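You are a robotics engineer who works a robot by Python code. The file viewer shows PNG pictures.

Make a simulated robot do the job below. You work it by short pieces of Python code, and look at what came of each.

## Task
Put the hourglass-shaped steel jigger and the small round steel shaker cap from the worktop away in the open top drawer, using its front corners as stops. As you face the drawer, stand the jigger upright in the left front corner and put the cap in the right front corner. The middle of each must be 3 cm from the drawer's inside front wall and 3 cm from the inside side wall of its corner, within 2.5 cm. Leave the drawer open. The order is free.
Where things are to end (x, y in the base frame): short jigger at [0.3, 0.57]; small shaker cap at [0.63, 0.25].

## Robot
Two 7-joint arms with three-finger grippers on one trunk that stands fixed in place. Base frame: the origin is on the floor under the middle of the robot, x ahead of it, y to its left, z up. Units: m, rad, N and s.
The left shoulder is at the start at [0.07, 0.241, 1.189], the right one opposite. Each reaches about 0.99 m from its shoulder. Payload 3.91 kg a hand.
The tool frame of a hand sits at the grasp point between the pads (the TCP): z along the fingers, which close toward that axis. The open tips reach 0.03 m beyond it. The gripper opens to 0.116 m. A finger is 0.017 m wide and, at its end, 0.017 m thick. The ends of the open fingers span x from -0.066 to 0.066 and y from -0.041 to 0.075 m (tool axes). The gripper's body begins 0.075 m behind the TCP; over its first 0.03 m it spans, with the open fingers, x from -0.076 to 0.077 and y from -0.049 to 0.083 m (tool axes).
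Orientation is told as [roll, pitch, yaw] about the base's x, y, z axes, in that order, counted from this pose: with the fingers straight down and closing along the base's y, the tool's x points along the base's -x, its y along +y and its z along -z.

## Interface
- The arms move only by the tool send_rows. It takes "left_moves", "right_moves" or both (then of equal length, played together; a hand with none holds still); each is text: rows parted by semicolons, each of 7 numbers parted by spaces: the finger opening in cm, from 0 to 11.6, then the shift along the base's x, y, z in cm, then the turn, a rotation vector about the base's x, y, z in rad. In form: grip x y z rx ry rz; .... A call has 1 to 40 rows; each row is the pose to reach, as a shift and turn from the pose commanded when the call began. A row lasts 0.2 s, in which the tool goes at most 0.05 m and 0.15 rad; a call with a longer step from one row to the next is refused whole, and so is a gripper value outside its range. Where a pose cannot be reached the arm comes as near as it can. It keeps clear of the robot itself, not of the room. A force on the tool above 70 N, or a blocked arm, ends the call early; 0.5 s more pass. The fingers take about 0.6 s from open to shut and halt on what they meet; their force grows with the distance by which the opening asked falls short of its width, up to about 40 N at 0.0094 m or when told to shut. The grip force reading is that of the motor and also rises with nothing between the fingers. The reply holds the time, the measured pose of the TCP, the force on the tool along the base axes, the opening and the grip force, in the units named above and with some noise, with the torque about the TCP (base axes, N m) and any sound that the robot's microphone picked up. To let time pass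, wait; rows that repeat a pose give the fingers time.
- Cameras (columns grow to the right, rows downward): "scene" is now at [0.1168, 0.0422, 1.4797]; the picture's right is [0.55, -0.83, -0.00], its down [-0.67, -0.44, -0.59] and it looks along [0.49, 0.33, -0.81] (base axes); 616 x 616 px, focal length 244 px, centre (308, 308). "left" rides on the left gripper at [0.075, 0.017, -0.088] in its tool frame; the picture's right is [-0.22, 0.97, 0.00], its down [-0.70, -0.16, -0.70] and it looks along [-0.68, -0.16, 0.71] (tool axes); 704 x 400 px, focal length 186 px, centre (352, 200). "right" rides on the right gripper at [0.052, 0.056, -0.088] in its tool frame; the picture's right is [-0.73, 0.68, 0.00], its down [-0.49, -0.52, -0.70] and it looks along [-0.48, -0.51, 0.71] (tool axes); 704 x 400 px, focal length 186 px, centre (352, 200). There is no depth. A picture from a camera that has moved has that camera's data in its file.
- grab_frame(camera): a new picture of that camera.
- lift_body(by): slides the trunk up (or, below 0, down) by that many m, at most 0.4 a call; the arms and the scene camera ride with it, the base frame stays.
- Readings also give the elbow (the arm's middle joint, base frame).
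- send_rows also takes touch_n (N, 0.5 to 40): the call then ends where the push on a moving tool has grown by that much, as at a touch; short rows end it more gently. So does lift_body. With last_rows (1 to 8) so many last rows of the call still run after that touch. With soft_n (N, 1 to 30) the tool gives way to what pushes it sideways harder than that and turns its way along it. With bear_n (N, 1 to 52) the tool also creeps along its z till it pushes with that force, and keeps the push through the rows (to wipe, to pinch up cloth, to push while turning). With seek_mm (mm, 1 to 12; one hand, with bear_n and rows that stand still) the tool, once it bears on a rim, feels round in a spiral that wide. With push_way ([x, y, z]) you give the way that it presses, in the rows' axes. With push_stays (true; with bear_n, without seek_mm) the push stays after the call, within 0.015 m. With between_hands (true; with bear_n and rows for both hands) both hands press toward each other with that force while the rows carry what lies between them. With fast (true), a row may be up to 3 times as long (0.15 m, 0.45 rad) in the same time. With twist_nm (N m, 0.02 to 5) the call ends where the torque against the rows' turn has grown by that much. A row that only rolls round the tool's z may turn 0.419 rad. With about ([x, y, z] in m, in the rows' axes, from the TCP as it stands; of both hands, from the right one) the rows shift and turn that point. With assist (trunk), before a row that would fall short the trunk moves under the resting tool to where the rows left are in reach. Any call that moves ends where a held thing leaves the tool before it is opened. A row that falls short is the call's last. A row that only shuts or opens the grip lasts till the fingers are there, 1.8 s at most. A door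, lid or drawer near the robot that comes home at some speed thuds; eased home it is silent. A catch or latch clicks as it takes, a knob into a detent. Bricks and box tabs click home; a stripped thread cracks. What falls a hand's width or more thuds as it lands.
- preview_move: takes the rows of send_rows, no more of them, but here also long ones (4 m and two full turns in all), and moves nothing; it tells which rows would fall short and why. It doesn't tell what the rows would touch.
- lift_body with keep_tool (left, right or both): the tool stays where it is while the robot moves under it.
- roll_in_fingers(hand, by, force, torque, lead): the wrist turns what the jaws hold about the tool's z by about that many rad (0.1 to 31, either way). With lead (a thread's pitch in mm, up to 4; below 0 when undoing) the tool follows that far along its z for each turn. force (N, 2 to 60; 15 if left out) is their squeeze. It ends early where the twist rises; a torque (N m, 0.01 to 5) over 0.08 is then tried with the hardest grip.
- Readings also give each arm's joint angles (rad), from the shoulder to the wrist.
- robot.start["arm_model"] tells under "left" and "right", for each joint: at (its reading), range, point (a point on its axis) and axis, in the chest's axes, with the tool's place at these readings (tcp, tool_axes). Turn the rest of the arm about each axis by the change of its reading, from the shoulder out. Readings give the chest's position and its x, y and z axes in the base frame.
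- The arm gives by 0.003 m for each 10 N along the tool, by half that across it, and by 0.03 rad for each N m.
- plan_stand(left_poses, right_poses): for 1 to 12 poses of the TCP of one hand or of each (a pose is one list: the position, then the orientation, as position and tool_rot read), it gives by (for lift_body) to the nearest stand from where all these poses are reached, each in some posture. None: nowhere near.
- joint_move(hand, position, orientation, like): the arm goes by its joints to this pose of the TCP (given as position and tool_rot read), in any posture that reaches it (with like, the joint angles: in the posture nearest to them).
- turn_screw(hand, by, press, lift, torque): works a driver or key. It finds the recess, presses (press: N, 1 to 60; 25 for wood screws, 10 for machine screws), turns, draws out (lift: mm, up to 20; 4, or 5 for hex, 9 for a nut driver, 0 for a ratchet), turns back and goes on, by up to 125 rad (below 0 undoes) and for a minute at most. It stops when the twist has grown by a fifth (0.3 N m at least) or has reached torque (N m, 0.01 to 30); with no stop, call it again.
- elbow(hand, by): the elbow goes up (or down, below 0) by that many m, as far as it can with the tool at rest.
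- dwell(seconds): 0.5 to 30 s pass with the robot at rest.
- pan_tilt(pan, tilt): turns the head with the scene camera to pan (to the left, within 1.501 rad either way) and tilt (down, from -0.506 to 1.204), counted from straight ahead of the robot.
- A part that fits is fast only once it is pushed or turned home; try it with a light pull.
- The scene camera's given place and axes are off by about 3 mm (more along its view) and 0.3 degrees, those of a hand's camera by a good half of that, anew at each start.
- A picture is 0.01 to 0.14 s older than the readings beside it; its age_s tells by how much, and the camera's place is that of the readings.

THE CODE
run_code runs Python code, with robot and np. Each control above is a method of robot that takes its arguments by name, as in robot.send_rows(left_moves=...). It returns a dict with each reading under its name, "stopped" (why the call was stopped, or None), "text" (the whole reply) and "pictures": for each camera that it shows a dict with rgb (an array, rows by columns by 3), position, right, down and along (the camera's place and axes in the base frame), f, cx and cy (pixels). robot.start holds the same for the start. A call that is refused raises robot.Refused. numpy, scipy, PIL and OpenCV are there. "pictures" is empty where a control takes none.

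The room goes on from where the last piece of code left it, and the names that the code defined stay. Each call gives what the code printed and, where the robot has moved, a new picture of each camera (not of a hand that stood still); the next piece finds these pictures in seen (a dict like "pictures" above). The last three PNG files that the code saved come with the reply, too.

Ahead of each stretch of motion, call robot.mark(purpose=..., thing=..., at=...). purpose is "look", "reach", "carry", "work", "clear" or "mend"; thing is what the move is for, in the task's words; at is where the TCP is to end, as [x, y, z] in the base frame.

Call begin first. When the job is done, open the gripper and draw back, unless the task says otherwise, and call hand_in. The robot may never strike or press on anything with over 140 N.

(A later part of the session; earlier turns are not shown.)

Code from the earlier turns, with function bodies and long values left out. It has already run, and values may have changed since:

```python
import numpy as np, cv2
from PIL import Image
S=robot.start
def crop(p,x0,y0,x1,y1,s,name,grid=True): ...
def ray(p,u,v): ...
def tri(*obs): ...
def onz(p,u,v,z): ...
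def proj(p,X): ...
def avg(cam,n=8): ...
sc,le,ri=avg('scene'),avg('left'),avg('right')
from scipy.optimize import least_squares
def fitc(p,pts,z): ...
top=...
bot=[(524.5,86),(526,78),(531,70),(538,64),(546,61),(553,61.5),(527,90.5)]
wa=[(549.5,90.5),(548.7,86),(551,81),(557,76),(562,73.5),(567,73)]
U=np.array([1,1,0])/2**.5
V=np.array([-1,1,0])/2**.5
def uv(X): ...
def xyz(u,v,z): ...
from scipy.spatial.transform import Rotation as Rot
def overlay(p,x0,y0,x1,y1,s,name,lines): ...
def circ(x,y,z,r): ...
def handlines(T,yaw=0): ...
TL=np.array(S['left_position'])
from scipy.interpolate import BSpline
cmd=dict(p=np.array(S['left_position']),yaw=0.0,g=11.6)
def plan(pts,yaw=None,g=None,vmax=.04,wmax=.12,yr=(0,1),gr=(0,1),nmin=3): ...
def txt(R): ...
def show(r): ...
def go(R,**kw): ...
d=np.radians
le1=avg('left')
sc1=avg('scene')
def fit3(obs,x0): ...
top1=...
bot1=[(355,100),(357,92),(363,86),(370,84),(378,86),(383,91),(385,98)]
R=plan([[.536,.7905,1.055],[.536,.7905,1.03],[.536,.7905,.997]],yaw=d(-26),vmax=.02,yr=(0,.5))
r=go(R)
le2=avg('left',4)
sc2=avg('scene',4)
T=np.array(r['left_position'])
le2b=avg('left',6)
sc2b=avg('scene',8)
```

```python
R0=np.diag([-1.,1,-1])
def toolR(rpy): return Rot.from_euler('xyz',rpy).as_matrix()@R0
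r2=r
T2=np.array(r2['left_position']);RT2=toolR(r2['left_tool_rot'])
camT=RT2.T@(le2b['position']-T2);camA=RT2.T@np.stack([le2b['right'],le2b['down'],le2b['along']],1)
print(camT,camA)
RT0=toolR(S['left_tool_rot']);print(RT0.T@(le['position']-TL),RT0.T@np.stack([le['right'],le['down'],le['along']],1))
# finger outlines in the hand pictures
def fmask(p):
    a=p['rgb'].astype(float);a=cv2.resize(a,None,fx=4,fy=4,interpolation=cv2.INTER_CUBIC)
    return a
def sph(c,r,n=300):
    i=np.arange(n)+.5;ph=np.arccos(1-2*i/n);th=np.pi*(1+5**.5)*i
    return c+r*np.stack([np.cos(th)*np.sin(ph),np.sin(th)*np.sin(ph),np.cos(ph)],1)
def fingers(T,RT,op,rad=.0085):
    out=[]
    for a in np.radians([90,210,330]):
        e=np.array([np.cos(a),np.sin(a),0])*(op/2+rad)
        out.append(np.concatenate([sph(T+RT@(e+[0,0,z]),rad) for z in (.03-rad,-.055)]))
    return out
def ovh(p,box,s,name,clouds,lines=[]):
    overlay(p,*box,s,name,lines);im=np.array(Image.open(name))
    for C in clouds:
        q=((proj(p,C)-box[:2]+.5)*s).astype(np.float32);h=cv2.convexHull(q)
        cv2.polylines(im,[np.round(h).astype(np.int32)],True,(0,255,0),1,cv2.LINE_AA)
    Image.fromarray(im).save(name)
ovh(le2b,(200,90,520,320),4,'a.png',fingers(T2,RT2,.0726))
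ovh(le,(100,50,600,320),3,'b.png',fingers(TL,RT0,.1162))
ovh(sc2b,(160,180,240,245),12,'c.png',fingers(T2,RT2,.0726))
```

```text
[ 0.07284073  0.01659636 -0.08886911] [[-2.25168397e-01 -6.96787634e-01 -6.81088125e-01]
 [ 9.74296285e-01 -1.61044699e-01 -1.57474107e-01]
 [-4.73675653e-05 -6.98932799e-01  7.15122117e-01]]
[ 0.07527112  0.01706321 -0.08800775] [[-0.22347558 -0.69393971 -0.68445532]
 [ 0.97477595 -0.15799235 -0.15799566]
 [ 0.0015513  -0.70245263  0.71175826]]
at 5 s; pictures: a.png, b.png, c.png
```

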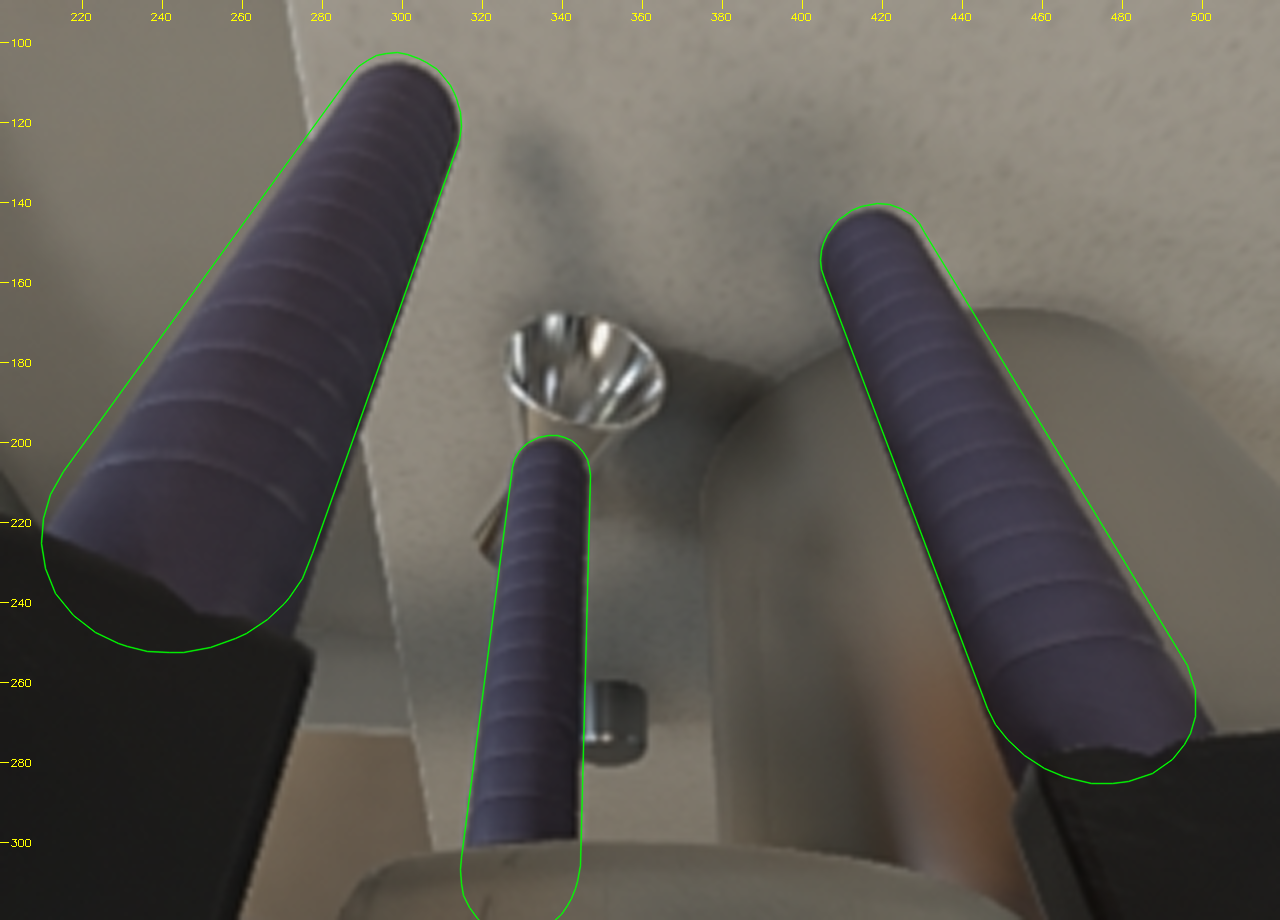

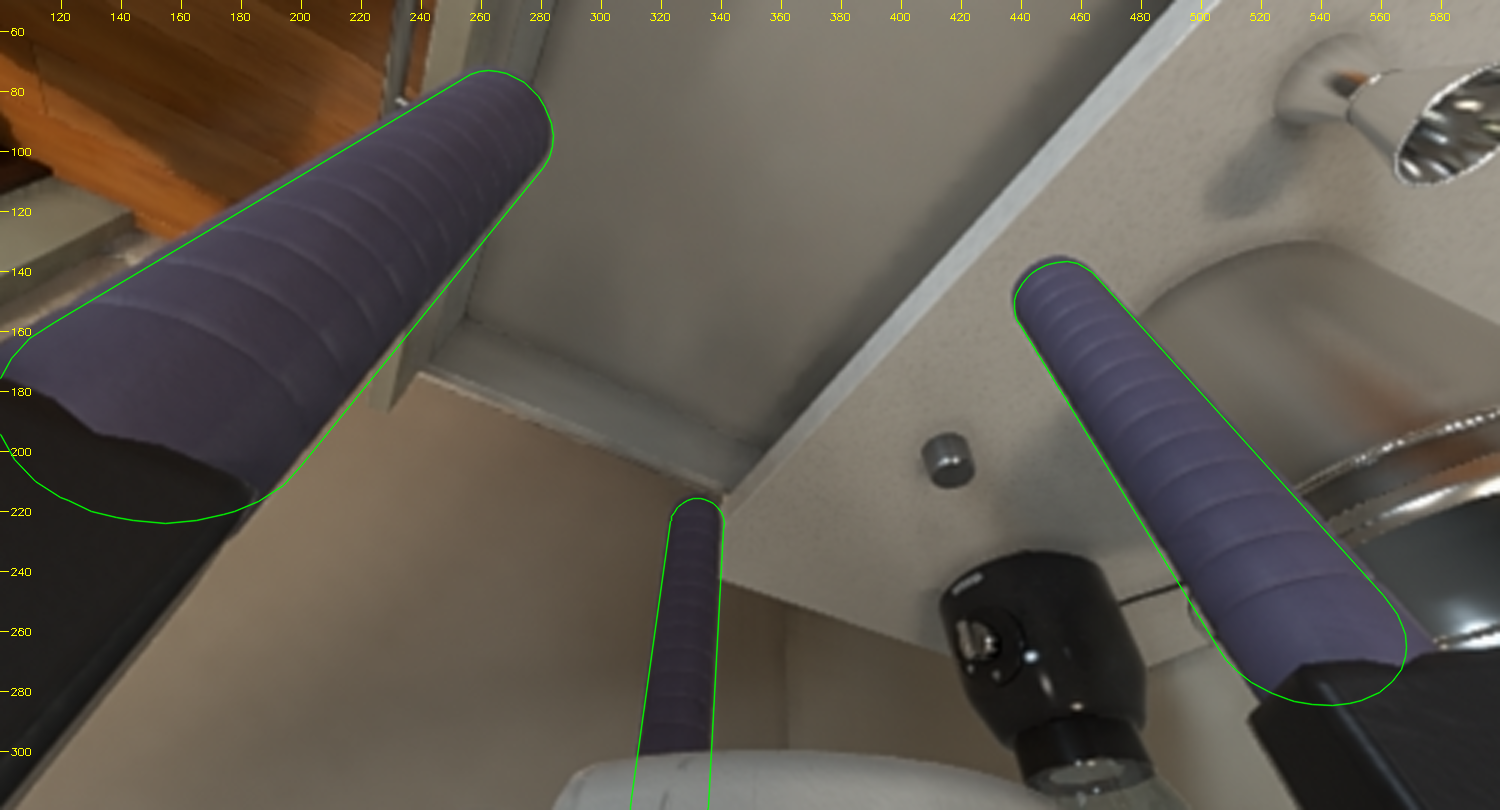

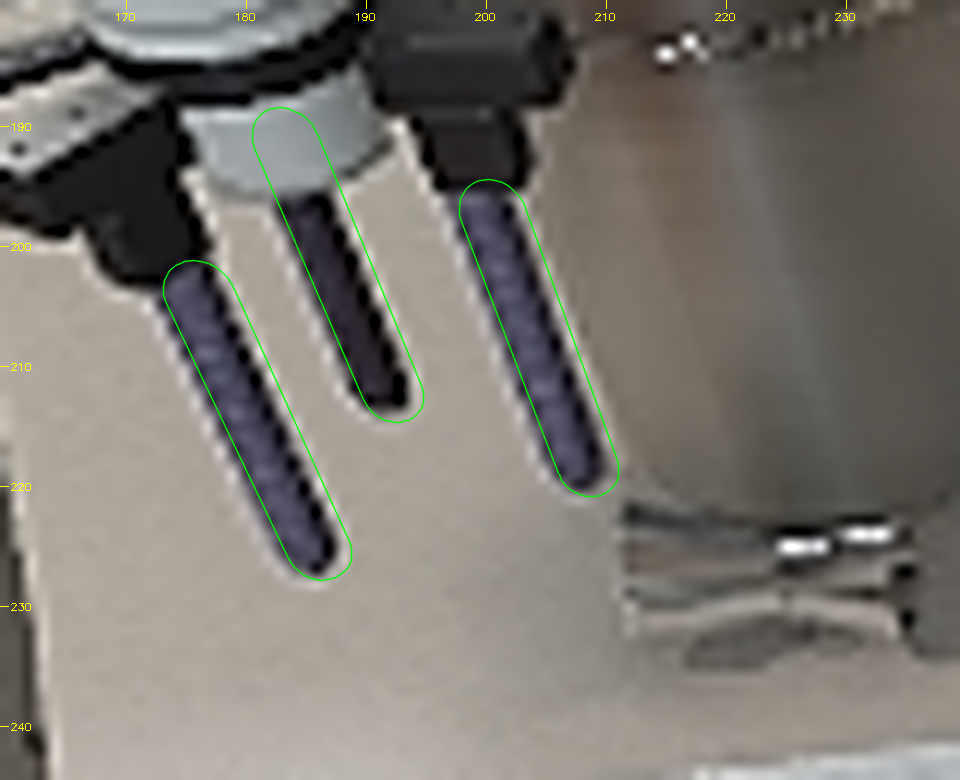

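```python
def fix(p,scene=False):
    p=dict(p)
    if scene: p['cx']=308-1.6;p['cy']=308-.8
    else: p['cx']=352-.5;p['cy']=200-.7
    return p
L0,L1,L2=fix(le),fix(le1),fix(le2b);S1,S2=fix(sc1,1),fix(sc2b,1);S0=fix(sc,1);RI=fix(ri)
camT=RT0.T@(le['position']-TL);camA=RT0.T@np.stack([le['right'],le['down'],le['along']],1)
def tool_from_cam(p):
    RT=np.stack([p['right'],p['down'],p['along']],1)@camA.T
    return p['position']-RT@camT,RT
print('settled',tool_from_cam(L2)[0])
def circ3(c,a,r,n=360):
    a=np.array(a,float);a/=np.linalg.norm(a);e1=np.cross(a,[0,0,1.] if abs(a[2])<.9 else [1.,0,0]);e1/=np.linalg.norm(e1);e2=np.cross(a,e1)
    t=np.linspace(0,2*np.pi,n);return np.array(c)+r*(np.outer(np.cos(t),e1)+np.outer(np.sin(t),e2))
def cres(p,pts,C):
    q=cv2.convexHull(proj(p,C).astype(np.float32))
    return [cv2.pointPolygonTest(q,(float(u),float(v)),True) for u,v in pts]
Z=np.array([0,0,1.])
rim2=[(325.5,180),(327,186),(332,191),(339,194.3),(347,196),(355,196.5),(361,194),(365,189.5),(365.7,184),(363,178),(357,172.3),(349,169),(339,167.3),(331,169.5),(327,174)]
capb0=[(406.8,200),(408.5,196.8),(412,194.6),(416,193.7),(420,194.7),(422,197),(410,209),(412,211.4),(416,212.5),(420,211.6),(423.5,209),(424.5,206)]
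def model(a):
    x,y,zw,H,rt,rb,lx,ly,az=a[:9]
    s=np.arcsin((rt-rb)/H);ax=np.array([np.cos(az)*np.cos(s),np.sin(az)*np.cos(s),np.sin(s)])
    cb=np.array([lx,ly,zw+rt*np.cos(s)]);return ax,cb,cb-ax*H
def res(a):
    x,y,zw,H,rt,rb=a[:6];ax,cb,cs=model(a)
    o=cres(L0,top,circ3([x,y,zw+H],Z,rt))+cres(L1,top1,circ3([x,y,zw+H],Z,rt))+cres(L0,bot,circ3([x,y,zw],Z,rb))+cres(L1,bot1,circ3([x,y,zw],Z,rb))
    o+=cres(L2,rim2,circ3(cb,ax,rt))+cres(L2,[(318,224.5),(320,228.5),(323.5,231.3)],circ3(cs,ax,rb))
    o+=list(proj(S2,cb)-[211.7,227.3])+list(proj(S2,cs)-[235,228])
    return o
f=least_squares(res,[.535,.79,.908,.081,.022,.019,.58,.73,d(125)],diff_step=1e-4,x_scale=[.01]*8+[.2])
print(f.x.round(4),np.degrees(f.x[8]),np.round(f.fun,1));ax,cb,cs=model(f.x);print(ax,cb,cs,uv(cb),uv(cs));JF=f.x
overlay(L2,300,150,420,295,7,'a.png',[(circ3(cb,ax,JF[4]),(0,255,0)),(circ3(cs,ax,JF[5]),(0,255,0))])
crop(L2,360,150,680,390,4,'b.png')
crop(L1,330,215,380,260,18,'c.png')
```

```text
settled [0.53455049 0.78897907 0.99899319]
[0.5357 0.7896 0.91   0.0789 0.0222 0.0188 0.5681 0.7536 2.1972] 125.89176970192361 [ 0.8  1.   0.6  0.   0.6  0.3  0.4  0.3  0.7  0.3  0.2 -0.1  0.6  0.
 -0.9 -0.6 -0.4  0.   0.2  0.2 -0.3 -0.3 -0.8 -0.4  0.2 -0.  -0.   0.1
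 -0.3 -0.4  0.2  0.2 -0.7  0.4 -0.1 -0.1  0.1  0.  -0.2 -0.1  0.2 -0.8
 -0.7 -0.1  0.3 -0.3 -0.1 -0.1 -0.2 -0.3 -0.4 -0.  -0.3 -0.1  0.6 -0.4
 -0.1  0.5  1.1 -0.3 -0.3 -0.8]
[-0.58573698  0.80940865  0.04206929] [0.56807064 0.75361081 0.93209752] [0.61429863 0.68973003 0.92877729] [0.9346 0.1312 0.9321] [0.9221 0.0533 0.9288]
at 5 s; pictures: a.png, b.png, c.png
```

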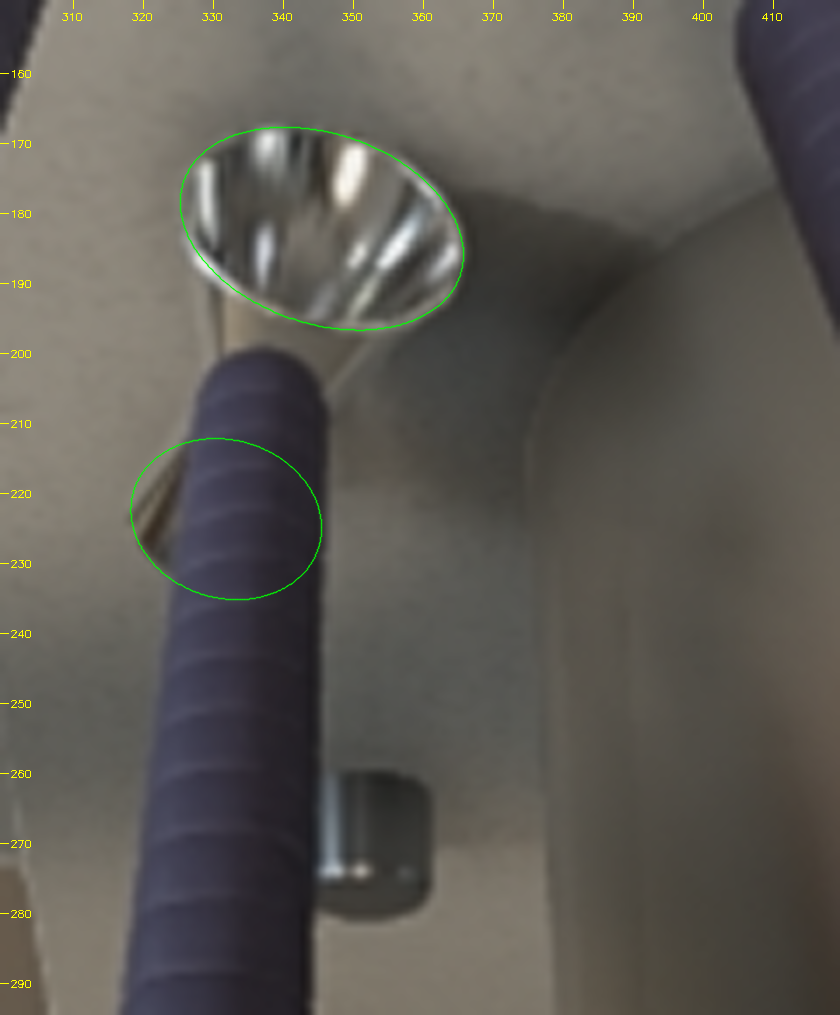

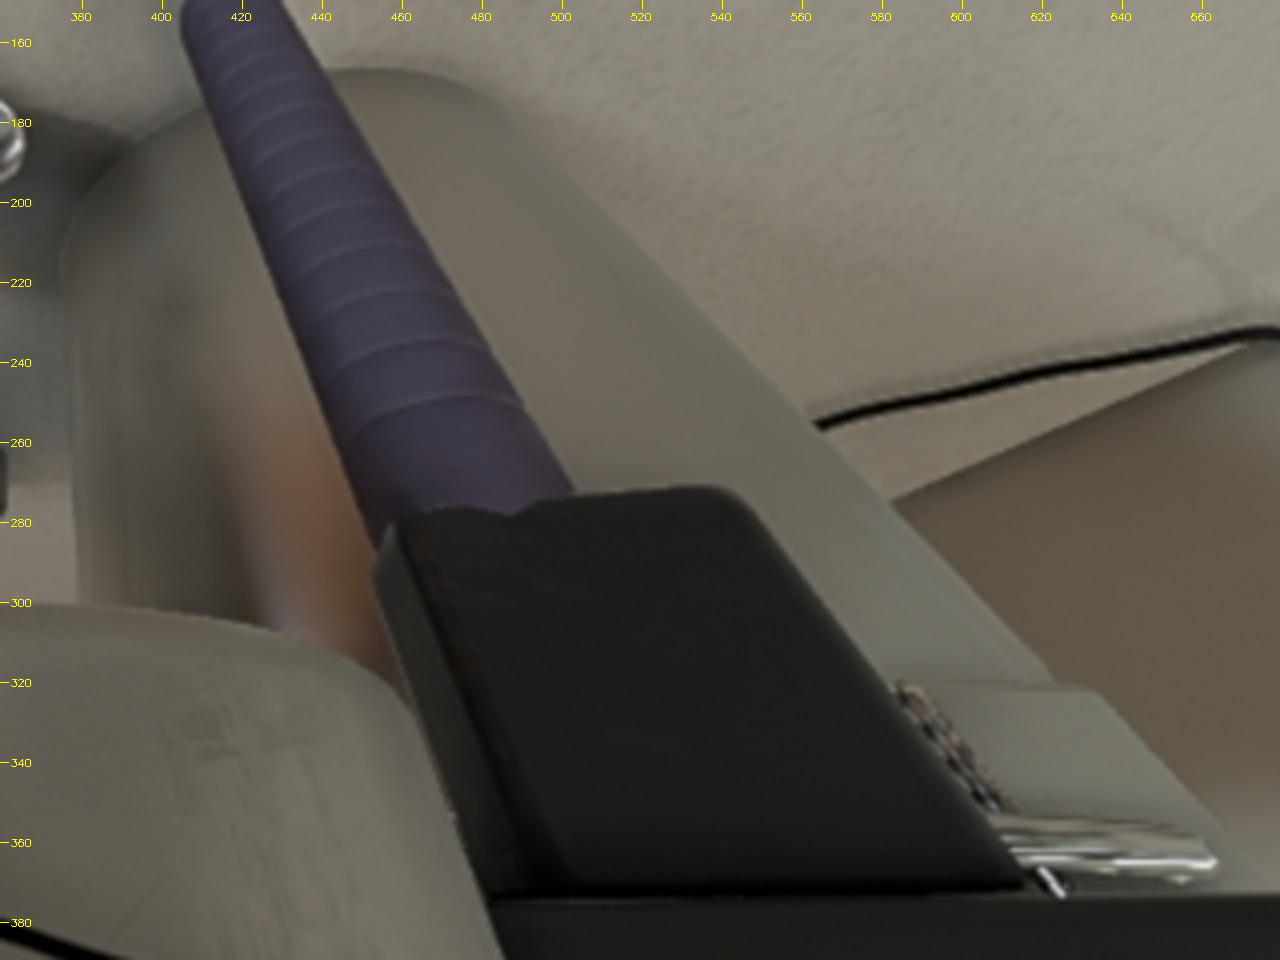

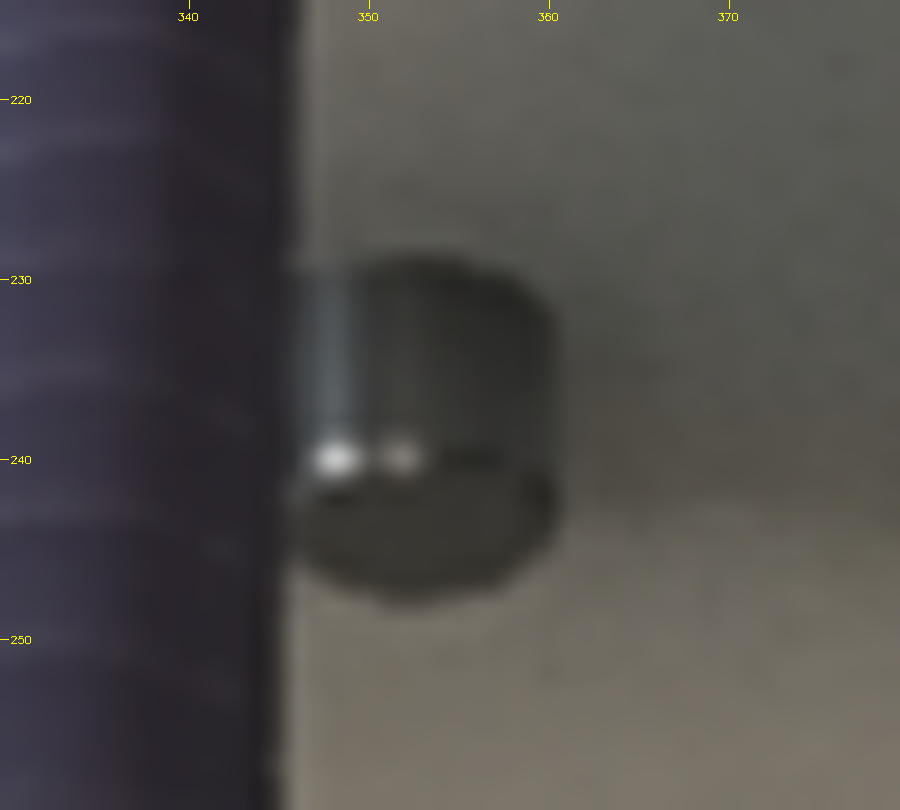

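```python
ZW=.910
capb1=[(348,229.3),(353,228.7),(358,230),(360.5,233),(360.7,242),(358,246.7),(352,248),(347,246.3)]
capb2=[(347,260),(352,259.5),(358,260.5),(361.3,263),(361.5,275),(359,279.7),(352,281.3),(346,280.3)]
def cyl(x,y,z0,z1,r0,r1): return np.r_[circ3([x,y,z0],Z,r0),circ3([x,y,z1],Z,r1)]
f=least_squares(lambda a:sum([cres(p,q,cyl(*a)) for p,q in((L0,capb0),(L1,capb1),(L2,capb2))],[]),[.754,.612,.91,.937,.017,.016],diff_step=1e-3);print('cap',f.x.round(4),np.round(f.fun,1));CAP=f.x
ob=[(L0,[(480,155),(492,144),(510,134),(530,130),(545,131),(600,158),(635,176)]),(L2,[(375.5,215),(381,196),(395,183),(410,176),(450,166.5),(470,169),(485,177),(530,222),(620,315),(378,290)]),(L1,[(381,230),(383,260),(510,192),(530,214),(602,278),(594,289)]),(S2,[(212,217),(203,190),(250,210),(246,184),(221,150.5),(191,166)])]
f=least_squares(lambda a:sum([cres(p,q,cyl(a[0],a[1],ZW,*a[2:])) for p,q in ob],[]),[.697,.8,1.1,.074,.088],diff_step=1e-3);print('bucket',f.x.round(4),np.round(f.fun,1));BK=f.x
print('lug',tri((L1,556,227),(L2,663,365)),tri((L1,546,216),(L2,632,322)))
f=least_squares(lambda a:cres(L0,wa,circ3([JF[0],JF[1],a[0]],Z,a[1])),[.945,.0105],diff_step=1e-3);print('waist',f.x,f.fun)
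print('waist in scene',[ (s,proj(S2,cs+ax*s).round(1)) for s in (.03,.035,.04)])
print('edge',uv(onz(L1,311,10,ZW)),uv(onz(L1,307,276,ZW)),uv(onz(L0,553,0,ZW)),uv(onz(L0,380,183.5,ZW)),uv(onz(S0,346,227.5,ZW)),uv(onz(S0,180,249,ZW)))
crop(L1,0,0,320,260,4,'a.png');crop(L2,0,0,320,280,4,'b.png')
AM=S['arm_model']['left']
def fk(q,chest=np.array([.005,.002,1.1895]),CA=np.array([[1,0,-.0037],[0,1,-.0022],[.0037,.0022,1]]).T):
    Rm=np.eye(3);t=np.zeros(3);pts=[]
    for i in range(7):
        p=np.array(AM['point'][i]);a=np.array(AM['axis'][i]);a=a/np.linalg.norm(a)
        pts.append(Rm@p+t)
        Ri=Rot.from_rotvec(a*(q[i]-AM['at'][i])).as_matrix()
        t=t+Rm@(p-Ri@p);Rm=Rm@Ri
    return chest+CA@(Rm@np.array(AM['tcp'])+t),CA@Rm@np.array(AM['tool_axes']).T,np.array([chest+CA@p for p in pts])
o=fk(r2['left_joint angles']);print(o[0],o[2].round(3))
for q4 in (.035,.1,.2,.3,.5,.888):
    q=list(r2['left_joint angles']);q[3]=q4;pp=fk(q)[2];print(q4,np.linalg.norm(pp[5]-pp[1]))
```

```text
cap [0.7553 0.6128 0.9093 0.9377 0.0179 0.0166] [-0.   0.1  0.1  0.   0.1 -0.1  0.1  0.2 -0.1 -0.1  0.1  0.2 -0.2  0.2
  0.3  0.1 -0.3  0.1 -0.1  0.1 -0.4 -0.   0.1 -0.1 -0.3  0.3 -0.1 -0.3]
bucket [0.7005 0.7993 1.1021 0.0782 0.0895] [ 1.2  0.2 -0.4  0.2 -0.5 -0.   0.9  0.  -1.5 -1.1  0.4  0.2  0.  -0.1
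 -0.7  0.2 -0.4  0.2  0.3  0.3  2.5 -2.5  1.1  0.1  2.5  0.   0.5  1.1
  0.8]
lug (array([0.6303, 0.872 , 1.0804]), [0.0001, 0.0001]) (array([0.6418, 0.8765, 1.0643]), [0.0001, 0.0001])
waist [0.94493322 0.01075384] [-0.13659135 -0.03491599 -0.29558204  0.23717447  0.29841592  0.00035081]
waist in scene [(0.03, array([226.4, 227.1])), (0.035, array([225. , 227.1])), (0.04, array([223.6, 227.1]))]
edge [0.8632 0.2472 0.91  ] [ 0.8659 -0.3548  0.91  ] [0.8639 0.2237 0.91  ] [ 0.8659 -0.106   0.91  ] [ 0.8633 -0.359   0.91  ] [0.8619 0.2484 0.91  ]
[0.53059799 0.78778066 1.00220745] [[0.071 0.166 1.19 ]
 [0.071 0.242 1.19 ]
 [0.137 0.313 1.243]
 [0.299 0.493 1.341]
 [0.379 0.592 1.325]
 [0.529 0.788 1.227]
 [0.53  0.788 1.172]]
0.035 0.7609304723871783
0.1 0.7622144400341384
0.2 0.7626186824187244
0.3 0.7611180453436508
0.5 0.752421930314438
0.888 0.714270948862134
at 5 s; pictures: a.png, b.png
```

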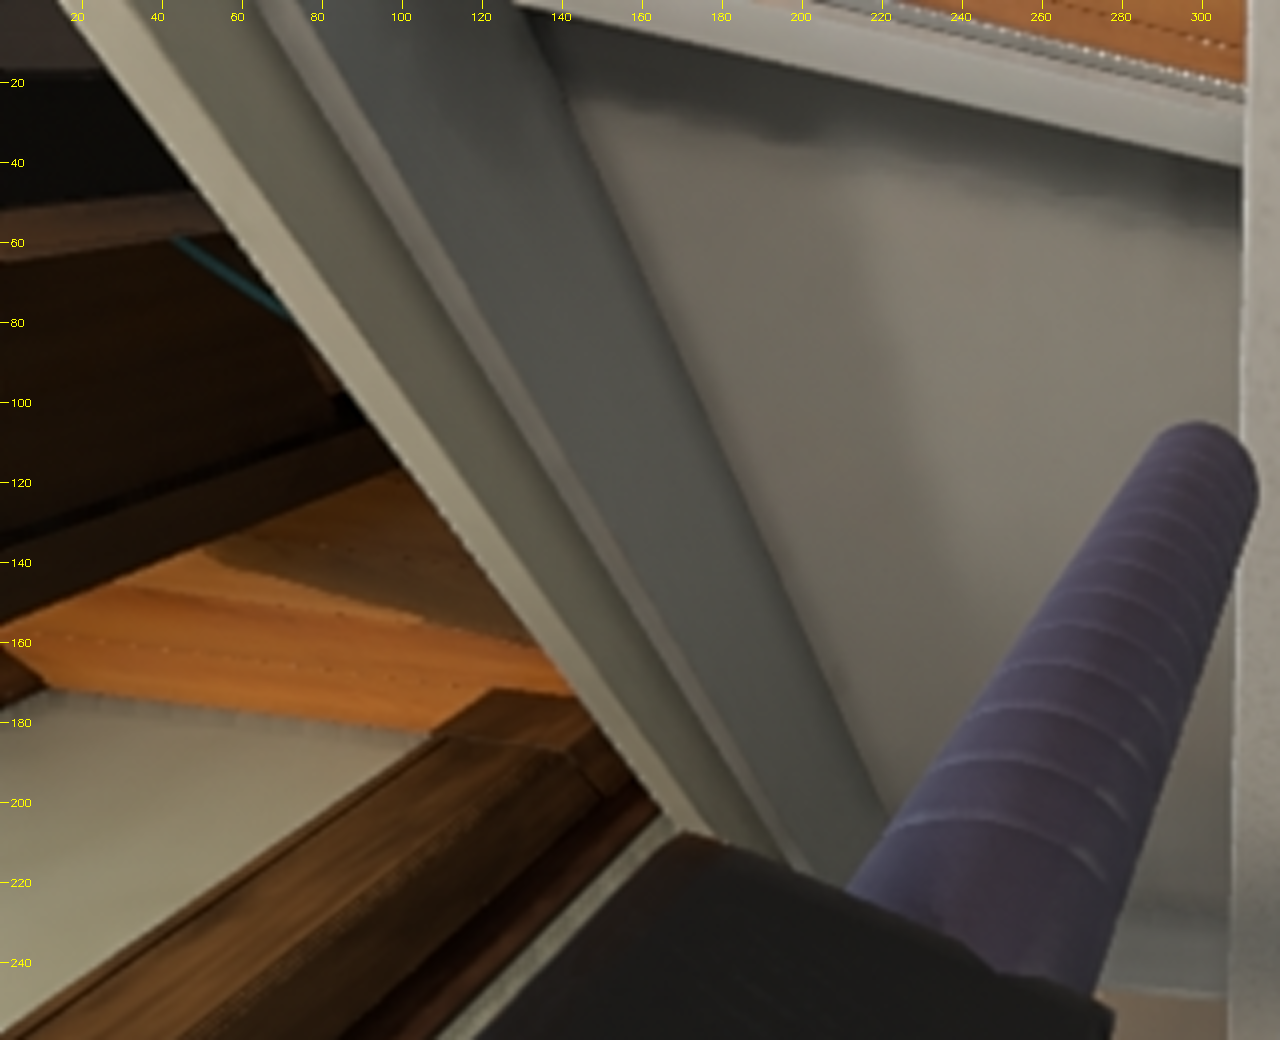

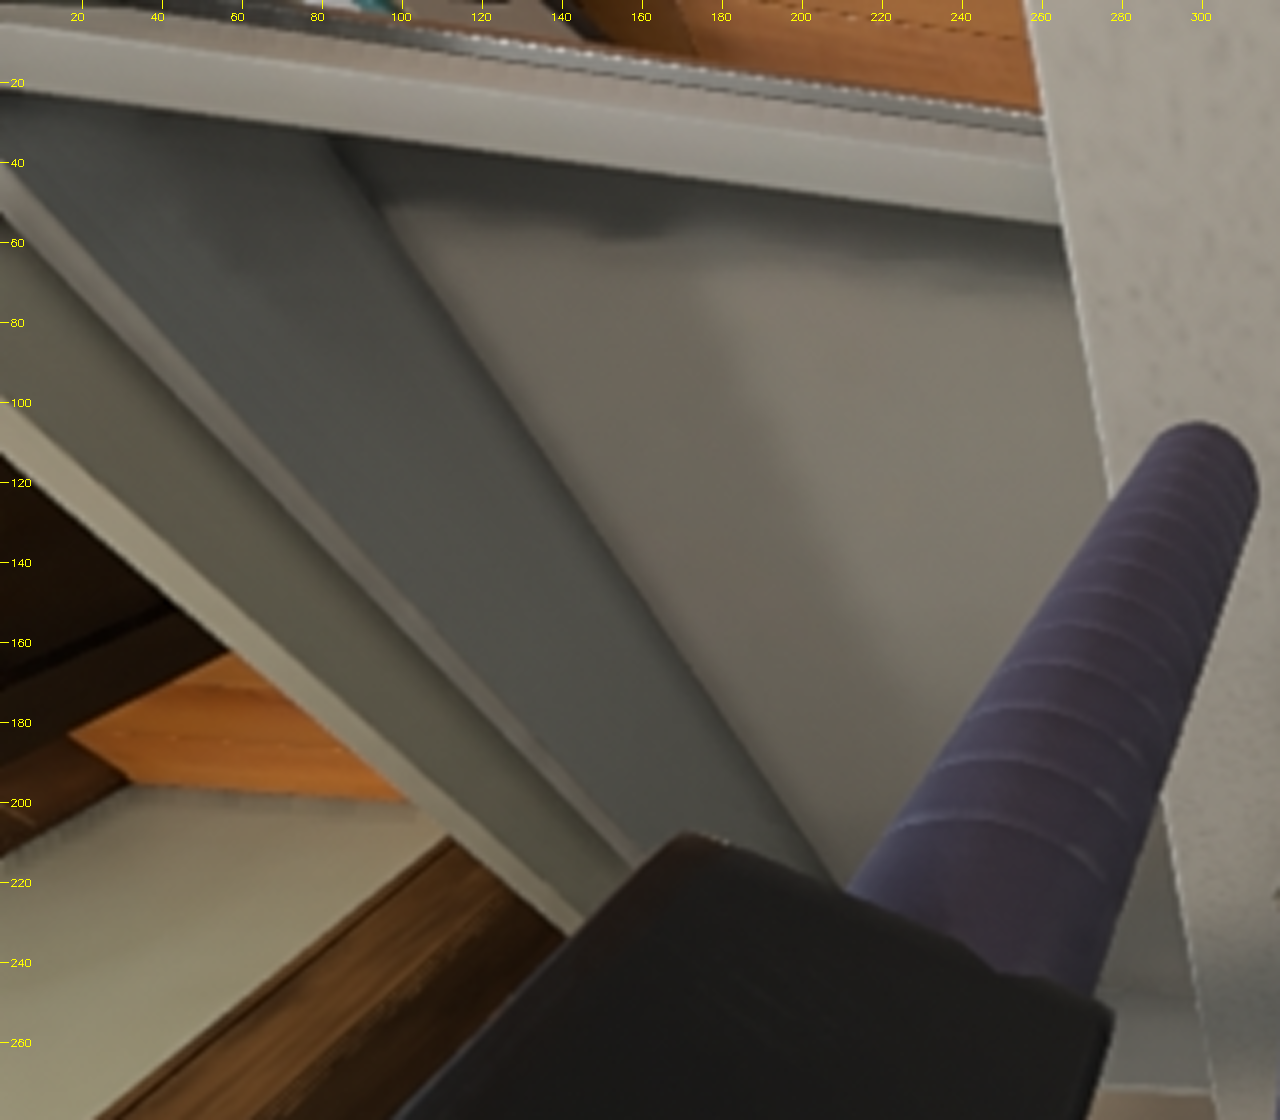

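```python
def fitline(obs,k,z0):
    def res(a): 
        o=[]
        for p,u,v in obs:
            A=xyz(a[0],0,a[1]) if k==0 else xyz(.7,a[0],a[1]);D=V if k==0 else U
            oo,dd=ray(p,u,v);n=np.cross(D,A-oo);n/=np.linalg.norm(n);o.append(n@dd*p['f'])
        return o
    f=least_squares(res,z0);return f.x.round(4),f.fun.round(1)
print('panel outer',fitline([(L0,253.5,0),(L0,240.5,80),(L1,15,0),(L1,165,201),(L2,0,113),(L2,141,233),(S0,366.5,296),(S0,178,327),(RI,505.5,0),(RI,470.5,95)],0,[.55,.87]))
print('panel inner',fitline([(L0,269,0),(L0,254,70),(L1,31,0),(L1,175,206),(L2,0,98),(L2,146,229),(S0,365,292.5),(S0,177,322.5),(RI,518,0),(RI,479,99)],0,[.57,.87]))
print('front wall top in',fitline([(L0,287,0),(L0,269,70),(L1,77,0),(L1,202,215),(L2,0,40),(L2,160,215)],0,[.58,.85]))
print('front floor',fitline([(L0,299,0),(L0,277,76),(L0,255,155),(L1,131,4),(L1,222,202),(L2,81,33),(L2,209,220)],0,[.58,.77]))
print('left top in',fitline([(L0,506,0),(L0,518.5,18),(L1,130,0.5),(L1,309,41),(L2,0,22),(L2,264,56),(S0,190.5,318),(S0,197,255)],1,[.22,.85]))
print('left floor',fitline([(L0,478,0),(L0,503,33),(S0,201,316),(S0,204.5,254)],1,[.22,.77]))
print('right top in',fitline([(L0,242.5,170.5),(L0,300,194.5),(S0,349,294),(S0,326.5,238),(RI,560,84.5)],1,[-.29,.85]))
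print('right floor',fitline([(L0,255,155),(L0,300,175),(S0,340.5,295),(S0,321,240),(RI,560,74),(L1,295,231),(L2,290,249)],1,[-.29,.77]))
# jigger profile, s from the waist
prof=np.array([[-.035,.0188],[0,.0102],[.044,.022]])
def jdist(s,rr):
    best=1e9*np.ones_like(s)
    for A,B in ((prof[0],prof[1]),(prof[1],prof[2])):
        P=np.stack([s,rr],-1);t=np.clip(((P-A)@(B-A))/((B-A)@(B-A)),0,1);best=np.minimum(best,np.linalg.norm(P-(A+t[:,None]*(B-A)),axis=1))
    ins=(s>prof[0,0])&(s<prof[2,0])&(rr<np.interp(s,*prof.T))
    return np.where(ins,-best,best)
from scipy.optimize import brentq
def gap(phi,x,lat,dl):
    dep=np.linspace(dl-.08,dl,200);s=x*np.sin(phi)-dep*np.cos(phi);h=-x*np.cos(phi)-dep*np.sin(phi)
    g=jdist(s,np.hypot(h,lat))-.0085;i=g.argmin();return g[i],s[i],h[i],s[-1],h[-1]
for ph in (30,35,40,45,50):
  for x in (-.002,0,.004,.008):
    for dl in (-.005,0,.004,.008):
        lat=brentq(lambda l:gap(d(ph),x,l,dl)[0],.012,.05);Rr=lat/.866
        g3=gap(d(ph),x-1.5*Rr,0,dl);g1=gap(d(ph),x,lat,dl)
        if -.002<g3[0]<.006: print(ph,x,dl,'open %.4f'%(2*Rr-.017),'pair contact s,h',np.round(g1[1:3],4),'tip',np.round(g1[3:],4),'third gap %.4f'%g3[0],np.round(g3[3:],4))
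```

```text
panel outer (array([0.5536, 0.8764]), array([-0.1, -0.8,  0.2,  0. ,  0.3,  0.3,  0. ,  0.1,  0.3,  0.2]))
panel inner (array([0.5703, 0.8764]), array([-0.3, -0.4,  0.2,  0.6, -0. , -0. ,  0.5,  0.2,  0.3, -0.3]))
front wall top in (array([0.5849, 0.8476]), array([ 0.2, -0. , -0.9, -0.2, -0. ,  1. ]))
front floor (array([0.5852, 0.7695]), array([ 0.4,  0.2, -0.8,  0.5, -0.8,  0.1, -0.1]))
left top in (array([0.2172, 0.8429]), array([-0.1, -0.1, -0. ,  0.1, -0.1, -0. ,  0.4, -0.2]))
left floor (array([0.2204, 0.7553]), array([ 0. , -0. , -0.2,  0.2]))
right top in (array([-0.2956,  0.8467]), array([ 0.2, -0.2, -0.1,  0.1, -0. ]))
right floor (array([-0.2911,  0.779 ]), array([ 0.8,  1. ,  0.3, -0.5, -0.6, -2.3,  0.8]))
30 -0.002 0.004 open 0.0298 pair contact s,h [0.0143 0.0106] tip [-0.0045 -0.0003] third gap 0.0056 [-0.022   0.0301]
30 -0.002 0.008 open 0.0310 pair contact s,h [-0.0079 -0.0023] tip [-0.0079 -0.0023] third gap 0.0035 [-0.0259  0.0289]
30 0 0.004 open 0.0326 pair contact s,h [0.0195 0.0113] tip [-0.0035 -0.002 ] third gap 0.0056 [-0.022   0.0302]
30 0 0.008 open 0.0326 pair contact s,h [0.0195 0.0113] tip [-0.0069 -0.004 ] third gap 0.0029 [-0.0255  0.0282]
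30 0.004 0.004 open 0.0381 pair contact s,h [0.0295 0.0124] tip [-0.0015 -0.0055] third gap 0.0058 [-0.0221  0.0304]
30 0.004 0.008 open 0.0381 pair contact s,h [0.0295 0.0124] tip [-0.0049 -0.0075] third gap 0.0030 [-0.0256  0.0284]
30 0.008 0.004 open 0.0437 pair contact s,h [0.0399 0.0138] tip [ 0.0005 -0.0089] third gap 0.0059 [-0.0222  0.0305]
30 0.008 0.008 open 0.0437 pair contact s,h [0.0399 0.0138] tip [-0.0029 -0.0109] third gap 0.0032 [-0.0257  0.0285]
35 -0.002 0 open 0.0282 pair contact s,h [0.0081 0.0081] tip [-0.0011  0.0016] third gap 0.0052 [-0.0206  0.0294]
35 -0.002 0.004 open 0.0293 pair contact s,h [-0.0044 -0.0007] tip [-0.0044 -0.0007] third gap 0.0028 [-0.0243  0.0278]
35 -0.002 0.008 open 0.0307 pair contact s,h [-0.0077 -0.003 ] tip [-0.0077 -0.003 ] third gap 0.0004 [-0.0282  0.0263]
35 0 0 open 0.0305 pair contact s,h [0.0122 0.0085] tip [0. 0.] third gap 0.0051 [-0.0204  0.0292]
35 0 0.004 open 0.0305 pair contact s,h [0.0122 0.0085] tip [-0.0033 -0.0023] third gap 0.0020 [-0.0237  0.0269]
35 0 0.008 open 0.0305 pair contact s,h [0.0122 0.0086] tip [-0.0066 -0.0046] third gap -0.0010 [-0.027   0.0246]
35 0.004 0 open 0.0352 pair contact s,h [0.0204 0.0094] tip [ 0.0023 -0.0033] third gap 0.0047 [-0.0202  0.0288]
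35 0.004 0.004 open 0.0352 pair contact s,h [0.0204 0.0094] tip [-0.001  -0.0056] third gap 0.0017 [-0.0234  0.0265]
35 0.004 0.008 open 0.0352 pair contact s,h [0.0204 0.0094] tip [-0.0043 -0.0079] third gap -0.0013 [-0.0267  0.0242]
35 0.008 0 open 0.0399 pair contact s,h [0.0286 0.0103] tip [ 0.0046 -0.0066] third gap 0.0044 [-0.0199  0.0284]
35 0.008 0.004 open 0.0399 pair contact s,h [0.0286 0.0103] tip [ 0.0013 -0.0088] third gap 0.0014 [-0.0231  0.0261]
35 0.008 0.008 open 0.0399 pair contact s,h [0.0287 0.0103] tip [-0.002  -0.0111] third gap -0.0016 [-0.0264  0.0238]
40 -0.002 0 open 0.0274 pair contact s,h [-0.0013  0.0015] tip [-0.0013  0.0015] third gap 0.0024 [-0.0227  0.027 ]
40 -0.002 0.004 open 0.0292 pair contact s,h [-0.0043 -0.001 ] tip [-0.0043 -0.001 ] third gap -0.0000 [-0.0266  0.0255]
40 0 0 open 0.0293 pair contact s,h [0.008  0.0067] tip [0. 0.] third gap 0.0021 [-0.0223  0.0266]
40 0 0.004 open 0.0293 pair contact s,h [0.008  0.0067] tip [-0.0031 -0.0026] third gap -0.0011 [-0.0254  0.024 ]
40 0.004 -0.005 open 0.0334 pair contact s,h [0.015  0.0074] tip [0.0064 0.0001] third gap 0.0056 [-0.0179  0.0291]
40 0.004 0 open 0.0334 pair contact s,h [0.0149 0.0073] tip [ 0.0026 -0.0031] third gap 0.0015 [-0.0217  0.0259]
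40 0.004 0.004 open 0.0334 pair contact s,h [0.0149 0.0073] tip [-0.0005 -0.0056] third gap -0.0017 [-0.0248  0.0233]
40 0.008 -0.005 open 0.0374 pair contact s,h [0.0219 0.0079] tip [ 0.009  -0.0029] third gap 0.0050 [-0.0173  0.0284]
40 0.008 0 open 0.0374 pair contact s,h [0.0218 0.0078] tip [ 0.0051 -0.0061] third gap 0.0010 [-0.0211  0.0252]
45 -0.002 -0.005 open 0.0267 pair contact s,h [0.0024 0.0052] tip [0.0021 0.0049] third gap 0.0039 [-0.0211  0.0281]
45 -0.002 0 open 0.0275 pair contact s,h [-0.0014  0.0014] tip [-0.0014  0.0014] third gap -0.0001 [-0.025  0.025]
45 0 -0.005 open 0.0285 pair contact s,h [0.0055 0.0055] tip [0.0035 0.0035] third gap 0.0036 [-0.0206  0.0277]
45 0 0 open 0.0285 pair contact s,h [0.0054 0.0054] tip [0. 0.] third gap -0.0007 [-0.0242  0.0242]
45 0.004 -0.005 open 0.0322 pair contact s,h [0.0115 0.0058] tip [0.0064 0.0007] third gap 0.0029 [-0.0197  0.0268]
45 0.004 0 open 0.0322 pair contact s,h [0.0116 0.006 ] tip [ 0.0028 -0.0028] third gap -0.0014 [-0.0233  0.0233]
45 0.008 -0.005 open 0.0358 pair contact s,h [0.0177 0.0064] tip [ 0.0092 -0.0021] third gap 0.0022 [-0.0188  0.0259]
50 -0.002 -0.005 open 0.0263 pair contact s,h [0.0017 0.0051] tip [0.0017 0.0051] third gap 0.0013 [-0.0232  0.026 ]
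50 0 -0.005 open 0.0280 pair contact s,h [0.0037 0.0044] tip [0.0032 0.0038] third gap 0.0010 [-0.0227  0.0255]
50 0.004 -0.005 open 0.0314 pair contact s,h [0.0094 0.005 ] tip [0.0063 0.0013] third gap 0.0003 [-0.0215  0.0246]
50 0.008 -0.005 open 0.0347 pair contact s,h [0.0148 0.0052] tip [ 0.0093 -0.0013] third gap -0.0003 [-0.0203  0.0236]
at 5 s; pictures: none, as the robot has not moved
```

```python
from scipy.spatial.transform import Slerp
cmd['R']=toolR([0,0,cmd['yaw']])
def handpts(op):
    P=[];Rr=op/2+.0085
    for a in np.radians([90,210,330]):
        e=np.array([np.cos(a),np.sin(a),0]);t=np.cross(Z,e)
        for z in np.linspace(.0215,-.06,22): P.append((*(e*Rr+Z*z),.0085,0))
        for rr in (-.0085,.003,.016):
            for w in (-.01,.01):
                for z in (-.058,-.07,-.08): P.append((*(e*(Rr+rr)+t*w+Z*z),0,1))
        for rr in np.linspace(.03,.083,10):
            for w in (-.011,.011):
                for z in (-.078,-.09,-.106): P.append((*(e*rr+t*w+Z*z),0,2))
    for z,rr in ((-.075,.03),(-.1,.036),(-.125,.036),(-.15,.04),(-.175,.045),(-.2,.055),(-.23,.06)):
        for a in np.linspace(0,2*np.pi,24): P.append((rr*np.cos(a),rr*np.sin(a),z,0,3))
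    e=np.array([.975,.222,0]);t=np.cross(Z,e)
    for rr,z in ((.083,-.076),(.107,-.095),(.095,-.12),(.07,-.105),(.09,-.13)):
        for w in (-.016,.016): P.append((*(e*rr+t*w+Z*z),0,4))
    return np.array(P)
def boxd(X,lo,hi):
    Q=np.stack([X@U,X@V,X[:,2]],1);q=np.maximum(np.array(lo)-Q,Q-np.array(hi))
    return np.linalg.norm(np.maximum(q,0),axis=1)+np.minimum(q.max(1),0)
def cyld(X,x,y,z0,z1,r0,r1):
    a=np.hypot(X[:,0]-x,X[:,1]-y)-np.interp(X[:,2],[z0,z1],[r0,r1]);b=np.maximum(z0-X[:,2],X[:,2]-z1)
    return np.hypot(np.maximum(a,0),np.maximum(b,0))+np.minimum(np.maximum(a,b),0)
ZF=.77
OBS=dict(worktop=lambda X:boxd(X,[.864,-.37,.88],[1.5,1.5,.91]),
 bucket=lambda X:np.minimum(cyld(X,.7,.799,.91,1.103,.078,.09),cyld(X,.698,.798,1.06,1.09,.102,.102)),
 blender=lambda X:cyld(X,.997,.69,.91,1.35,.082,.082),
 panel=lambda X:boxd(X,[.553,-.338,.73],[.5705,.26,.8764]),front=lambda X:boxd(X,[.57,-.31,.76],[.585,.23,.847]),
 left=lambda X:boxd(X,[.57,.217,.76],[1,.24,.847]),right=lambda X:boxd(X,[.57,-.318,.76],[1,-.295,.847]),floor=lambda X:boxd(X,[.57,-.31,.75],[1,.23,ZF]))
def jigobs(W,a):
    def f(X):
        s=(X-W)@a;return jdist(s,np.linalg.norm(X-W-np.outer(s,a),axis=1))
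    return f
def clear(R,extra={},lim=.04):
    out={}
    for i,(g,x,M) in enumerate(R):
        H=handpts(g/100);X=x+H[:,:3]@M.T
        for k,f in {**OBS,**extra}.items():
            dd=f(X)-H[:,3];j=dd.argmin()
            if dd[j]<out.get(k,(lim,))[0]: out[k]=(round(float(dd[j]),4),i,['finger','holder','rail','body','cam'][int(H[j,4])])
    return out
def plan2(keys,vmax=.04,wmax=.12,acc=2.5):
    # keys: (grip, position, orientation); quadratic spline that rounds the inner keys
    K=[(cmd['g'],cmd['p'],cmd['R'])]+list(keys);k=min(2,len(K)-1)
    Q=[Rot.from_matrix(q[2]).as_quat() for q in K]
    for i in range(1,len(Q)):
        if Q[i]@Q[i-1]<0: Q[i]=-Q[i]
    P=np.array([[q[0],*q[1],*qq] for q,qq in zip(K,Q)])
    t=np.r_[[0]*k,np.linspace(0,1,len(P)-k+1),[1]*k];B=BSpline(t,P,k);uu=np.linspace(0,1,800);C=B(uu)
    rr=Rot.from_quat(C[:,4:]);ds=np.maximum(np.linalg.norm(np.diff(C[:,1:4],axis=0),axis=1)/vmax,(rr[1:]*rr[:-1].inv()).magnitude()/wmax)+1e-9
    s=np.r_[0,np.cumsum(ds)]
    for n in range(2,41):
        i=np.arange(n)+.5; w=np.minimum(1,np.minimum(i,n-i)/acc)
        if s[-1]*w.max()/w.sum()<=1: break
    C=B(np.interp(np.cumsum(w)/w.sum()*s[-1],s,uu))
    return [(c[0],c[1:4],Rot.from_quat(c[4:]).as_matrix()) for c in C]
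def txt2(R): return '; '.join('%.2f %.3f %.3f %.3f %.4f %.4f %.4f'%(g,*((x-cmd['p'])*100),*Rot.from_matrix(M@cmd['R'].T).as_rotvec()) for g,x,M in R)
def go2(R,**kw):
    r=robot.send_rows(left_moves=txt2(R),**kw)
    if r['stopped'] is None: cmd.update(g=R[-1][0],p=np.array(R[-1][1]),R=R[-1][2])
    else: cmd.update(p=np.array(r['left_position']),R=toolR(r['left_tool_rot']))
    show(r);print('cmd',cmd['p'].round(4));return r
def rpy(M): return Rot.from_matrix(M@R0.T).as_euler('xyz')
def slant(W,a,h,phi=d(43),x=.001,dl=0.,Rr=.0235):
    h=h-a*(h@a);h=h/np.linalg.norm(h)
    zt=-(a*np.cos(phi)+h*np.sin(phi));ex=a*np.sin(phi)-h*np.cos(phi)
    f=np.array([np.cos(d(210)),np.sin(d(210)),0])   # the finger opposite the camera goes on top
    M=np.stack([-ex,np.cross(zt,-ex),zt],1)@np.stack([f,np.cross(Z,f),Z],1).T
    return W+ex*(x-Rr/2)+zt*(dl-.0215),M
W=cs+ax*.035;side=np.cross(Z,ax);side/=np.linalg.norm(side);print(W,side)
rho=d(9);hh=Z*np.cos(rho)+side*np.sin(rho)
Tg,Mg=slant(W,ax,hh);print(Tg,rpy(Mg),np.degrees(Rot.from_matrix(Mg@cmd['R'].T).as_rotvec()))
Tp=Tg+hh*.03+ax*.006
R=plan2([(6,(cmd['p']+Tp)/2+[-.008,-.008,.008],Slerp([0,1],Rot.from_matrix([cmd['R'],Mg]))(.5).as_matrix()),(5.4,Tp,Mg)])
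print(len(R),clear(R,{'jig':jigobs(W,ax)}))
print(clear([(5.4,Tp+(Tg-Tp)*t,Mg) for t in np.linspace(0,1,8)],{'jig':jigobs(W,ax)}))
print(robot.preview_move(left_moves=txt2(R+[(5.4,Tg,Mg)]))['text'])
for az in (-20,-10,0):
    Wt=xyz(.620,.182,ZF+.035);Tt,Mt=slant(Wt,Z,np.array([np.cos(d(az)),np.sin(d(az)),0]))
    print(az,Tt,rpy(Mt),clear([(3,Tt,Mt)]),robot.preview_move(left_moves=txt2([(3,Tg,Mg),(3,Tt+[.05,0,.15],Mt),(3,Tt,Mt)]))['text'])
```

```text
[0.59379784 0.71805933 0.93024972] [-0.81012586 -0.58625599  0.        ]
[0.58657356 0.72202661 0.95283031] [-0.29132745 -0.74554713 -0.37729017] [-31.66016326 -32.36210146  -2.06913822]
9 {'bucket': (0.0177, 8, 'finger'), 'jig': (0.0115, 5, 'finger'), 'worktop': (0.032, 8, 'finger')}
{'worktop': (0.0021, 7, 'finger'), 'bucket': (0.0146, 7, 'finger'), 'jig': (0.0069, 7, 'finger')}
every row is in reach
-20 [0.33087936 0.55939563 0.81339262] [0.43629115 0.63183675 0.31919473] {'panel': (0.0155, 0, 'rail'), 'front': (0.0077, 0, 'finger'), 'left': (0.0172, 0, 'finger'), 'floor': (0.0031, 0, 'finger')} every row is in reach
-10 [0.33189558 0.56318821 0.81339262] [0.43629115 0.63183675 0.49372766] {'panel': (0.0226, 0, 'rail'), 'front': (0.0094, 0, 'finger'), 'left': (0.0142, 0, 'finger'), 'floor': (0.0031, 0, 'finger')} every row is in reach
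0 [0.33223779 0.56709964 0.81339262] [0.43629115 0.63183675 0.66826058] {'panel': (0.0261, 0, 'finger'), 'front': (0.0116, 0, 'finger'), 'left': (0.0116, 0, 'finger'), 'floor': (0.0031, 0, 'finger')} every row is in reach
at 5 s; pictures: scene
```

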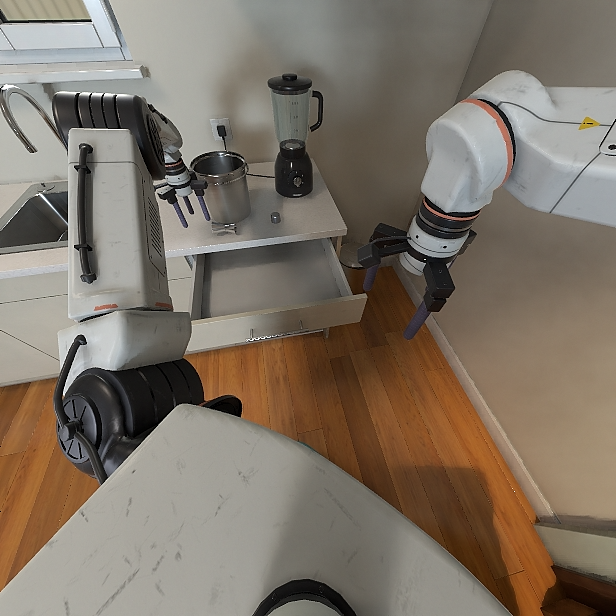

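```python
rho=d(7);hh=Z*np.cos(rho)+side*np.sin(rho)
Tg,Mg=slant(W,ax,hh);Tp=Tg+hh*.03+ax*.006
R=plan2([(6,(cmd['p']+Tp)/2+[-.008,-.008,.012],Slerp([0,1],Rot.from_matrix([cmd['R'],Mg]))(.5).as_matrix()),(5.0,Tp,Mg)],wmax=.1)
print(len(R),clear(R,{'jig':jigobs(W,ax)}))
pv=robot.preview_move(left_moves=txt2(R+[(5,Tg,Mg)]))['text'];print(pv)
assert 'every row' in pv
robot.mark(purpose='mend',thing='hourglass-shaped steel jigger',at=Tg.round(3).tolist())
r=go2(R)
L3=fix(avg('left',5));S3=fix(avg('scene',5),1)
print(tool_from_cam(L3)[0],rpy(tool_from_cam(L3)[1]),rpy(Mg))
def jl(W,a): return [(circ3(W+a*s,a,rr),(0,255,0)) for s,rr in prof]
overlay(L3,270,70,450,250,5,'a.png',jl(W,ax));overlay(S3,170,185,260,250,11,'b.png',jl(W,ax))
```

```text
11 {'bucket': (0.0184, 10, 'finger'), 'jig': (0.0123, 6, 'finger'), 'worktop': (0.0341, 10, 'finger')}
every row is in reach
stopped: None
time 7.5
left_position [0.5793, 0.7247, 0.9841]
left_tool_rot [-0.33, -0.724, -0.353]
left_contact_force [0.5, -0.3, -0.3]
left_moment [-0.01, 0.03, -0.02]
left_opening 0.0508
left_gripper_force 0.0
left_joint angles [2.307, 1.051, -0.213, 0.852, 0.805, -1.553, -1.115]
left_elbow [0.2237, 0.5664, 1.28]
chest position [0.0048, 0.002, 1.1879]
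cmd [0.5807 0.7252 0.983 ]
[0.57933261 0.72441478 0.98403928] [-0.32631623 -0.71980385 -0.35326296] [-0.33069399 -0.72638515 -0.34939028]
at 7 s; pictures: scene, left, a.png, b.png
```

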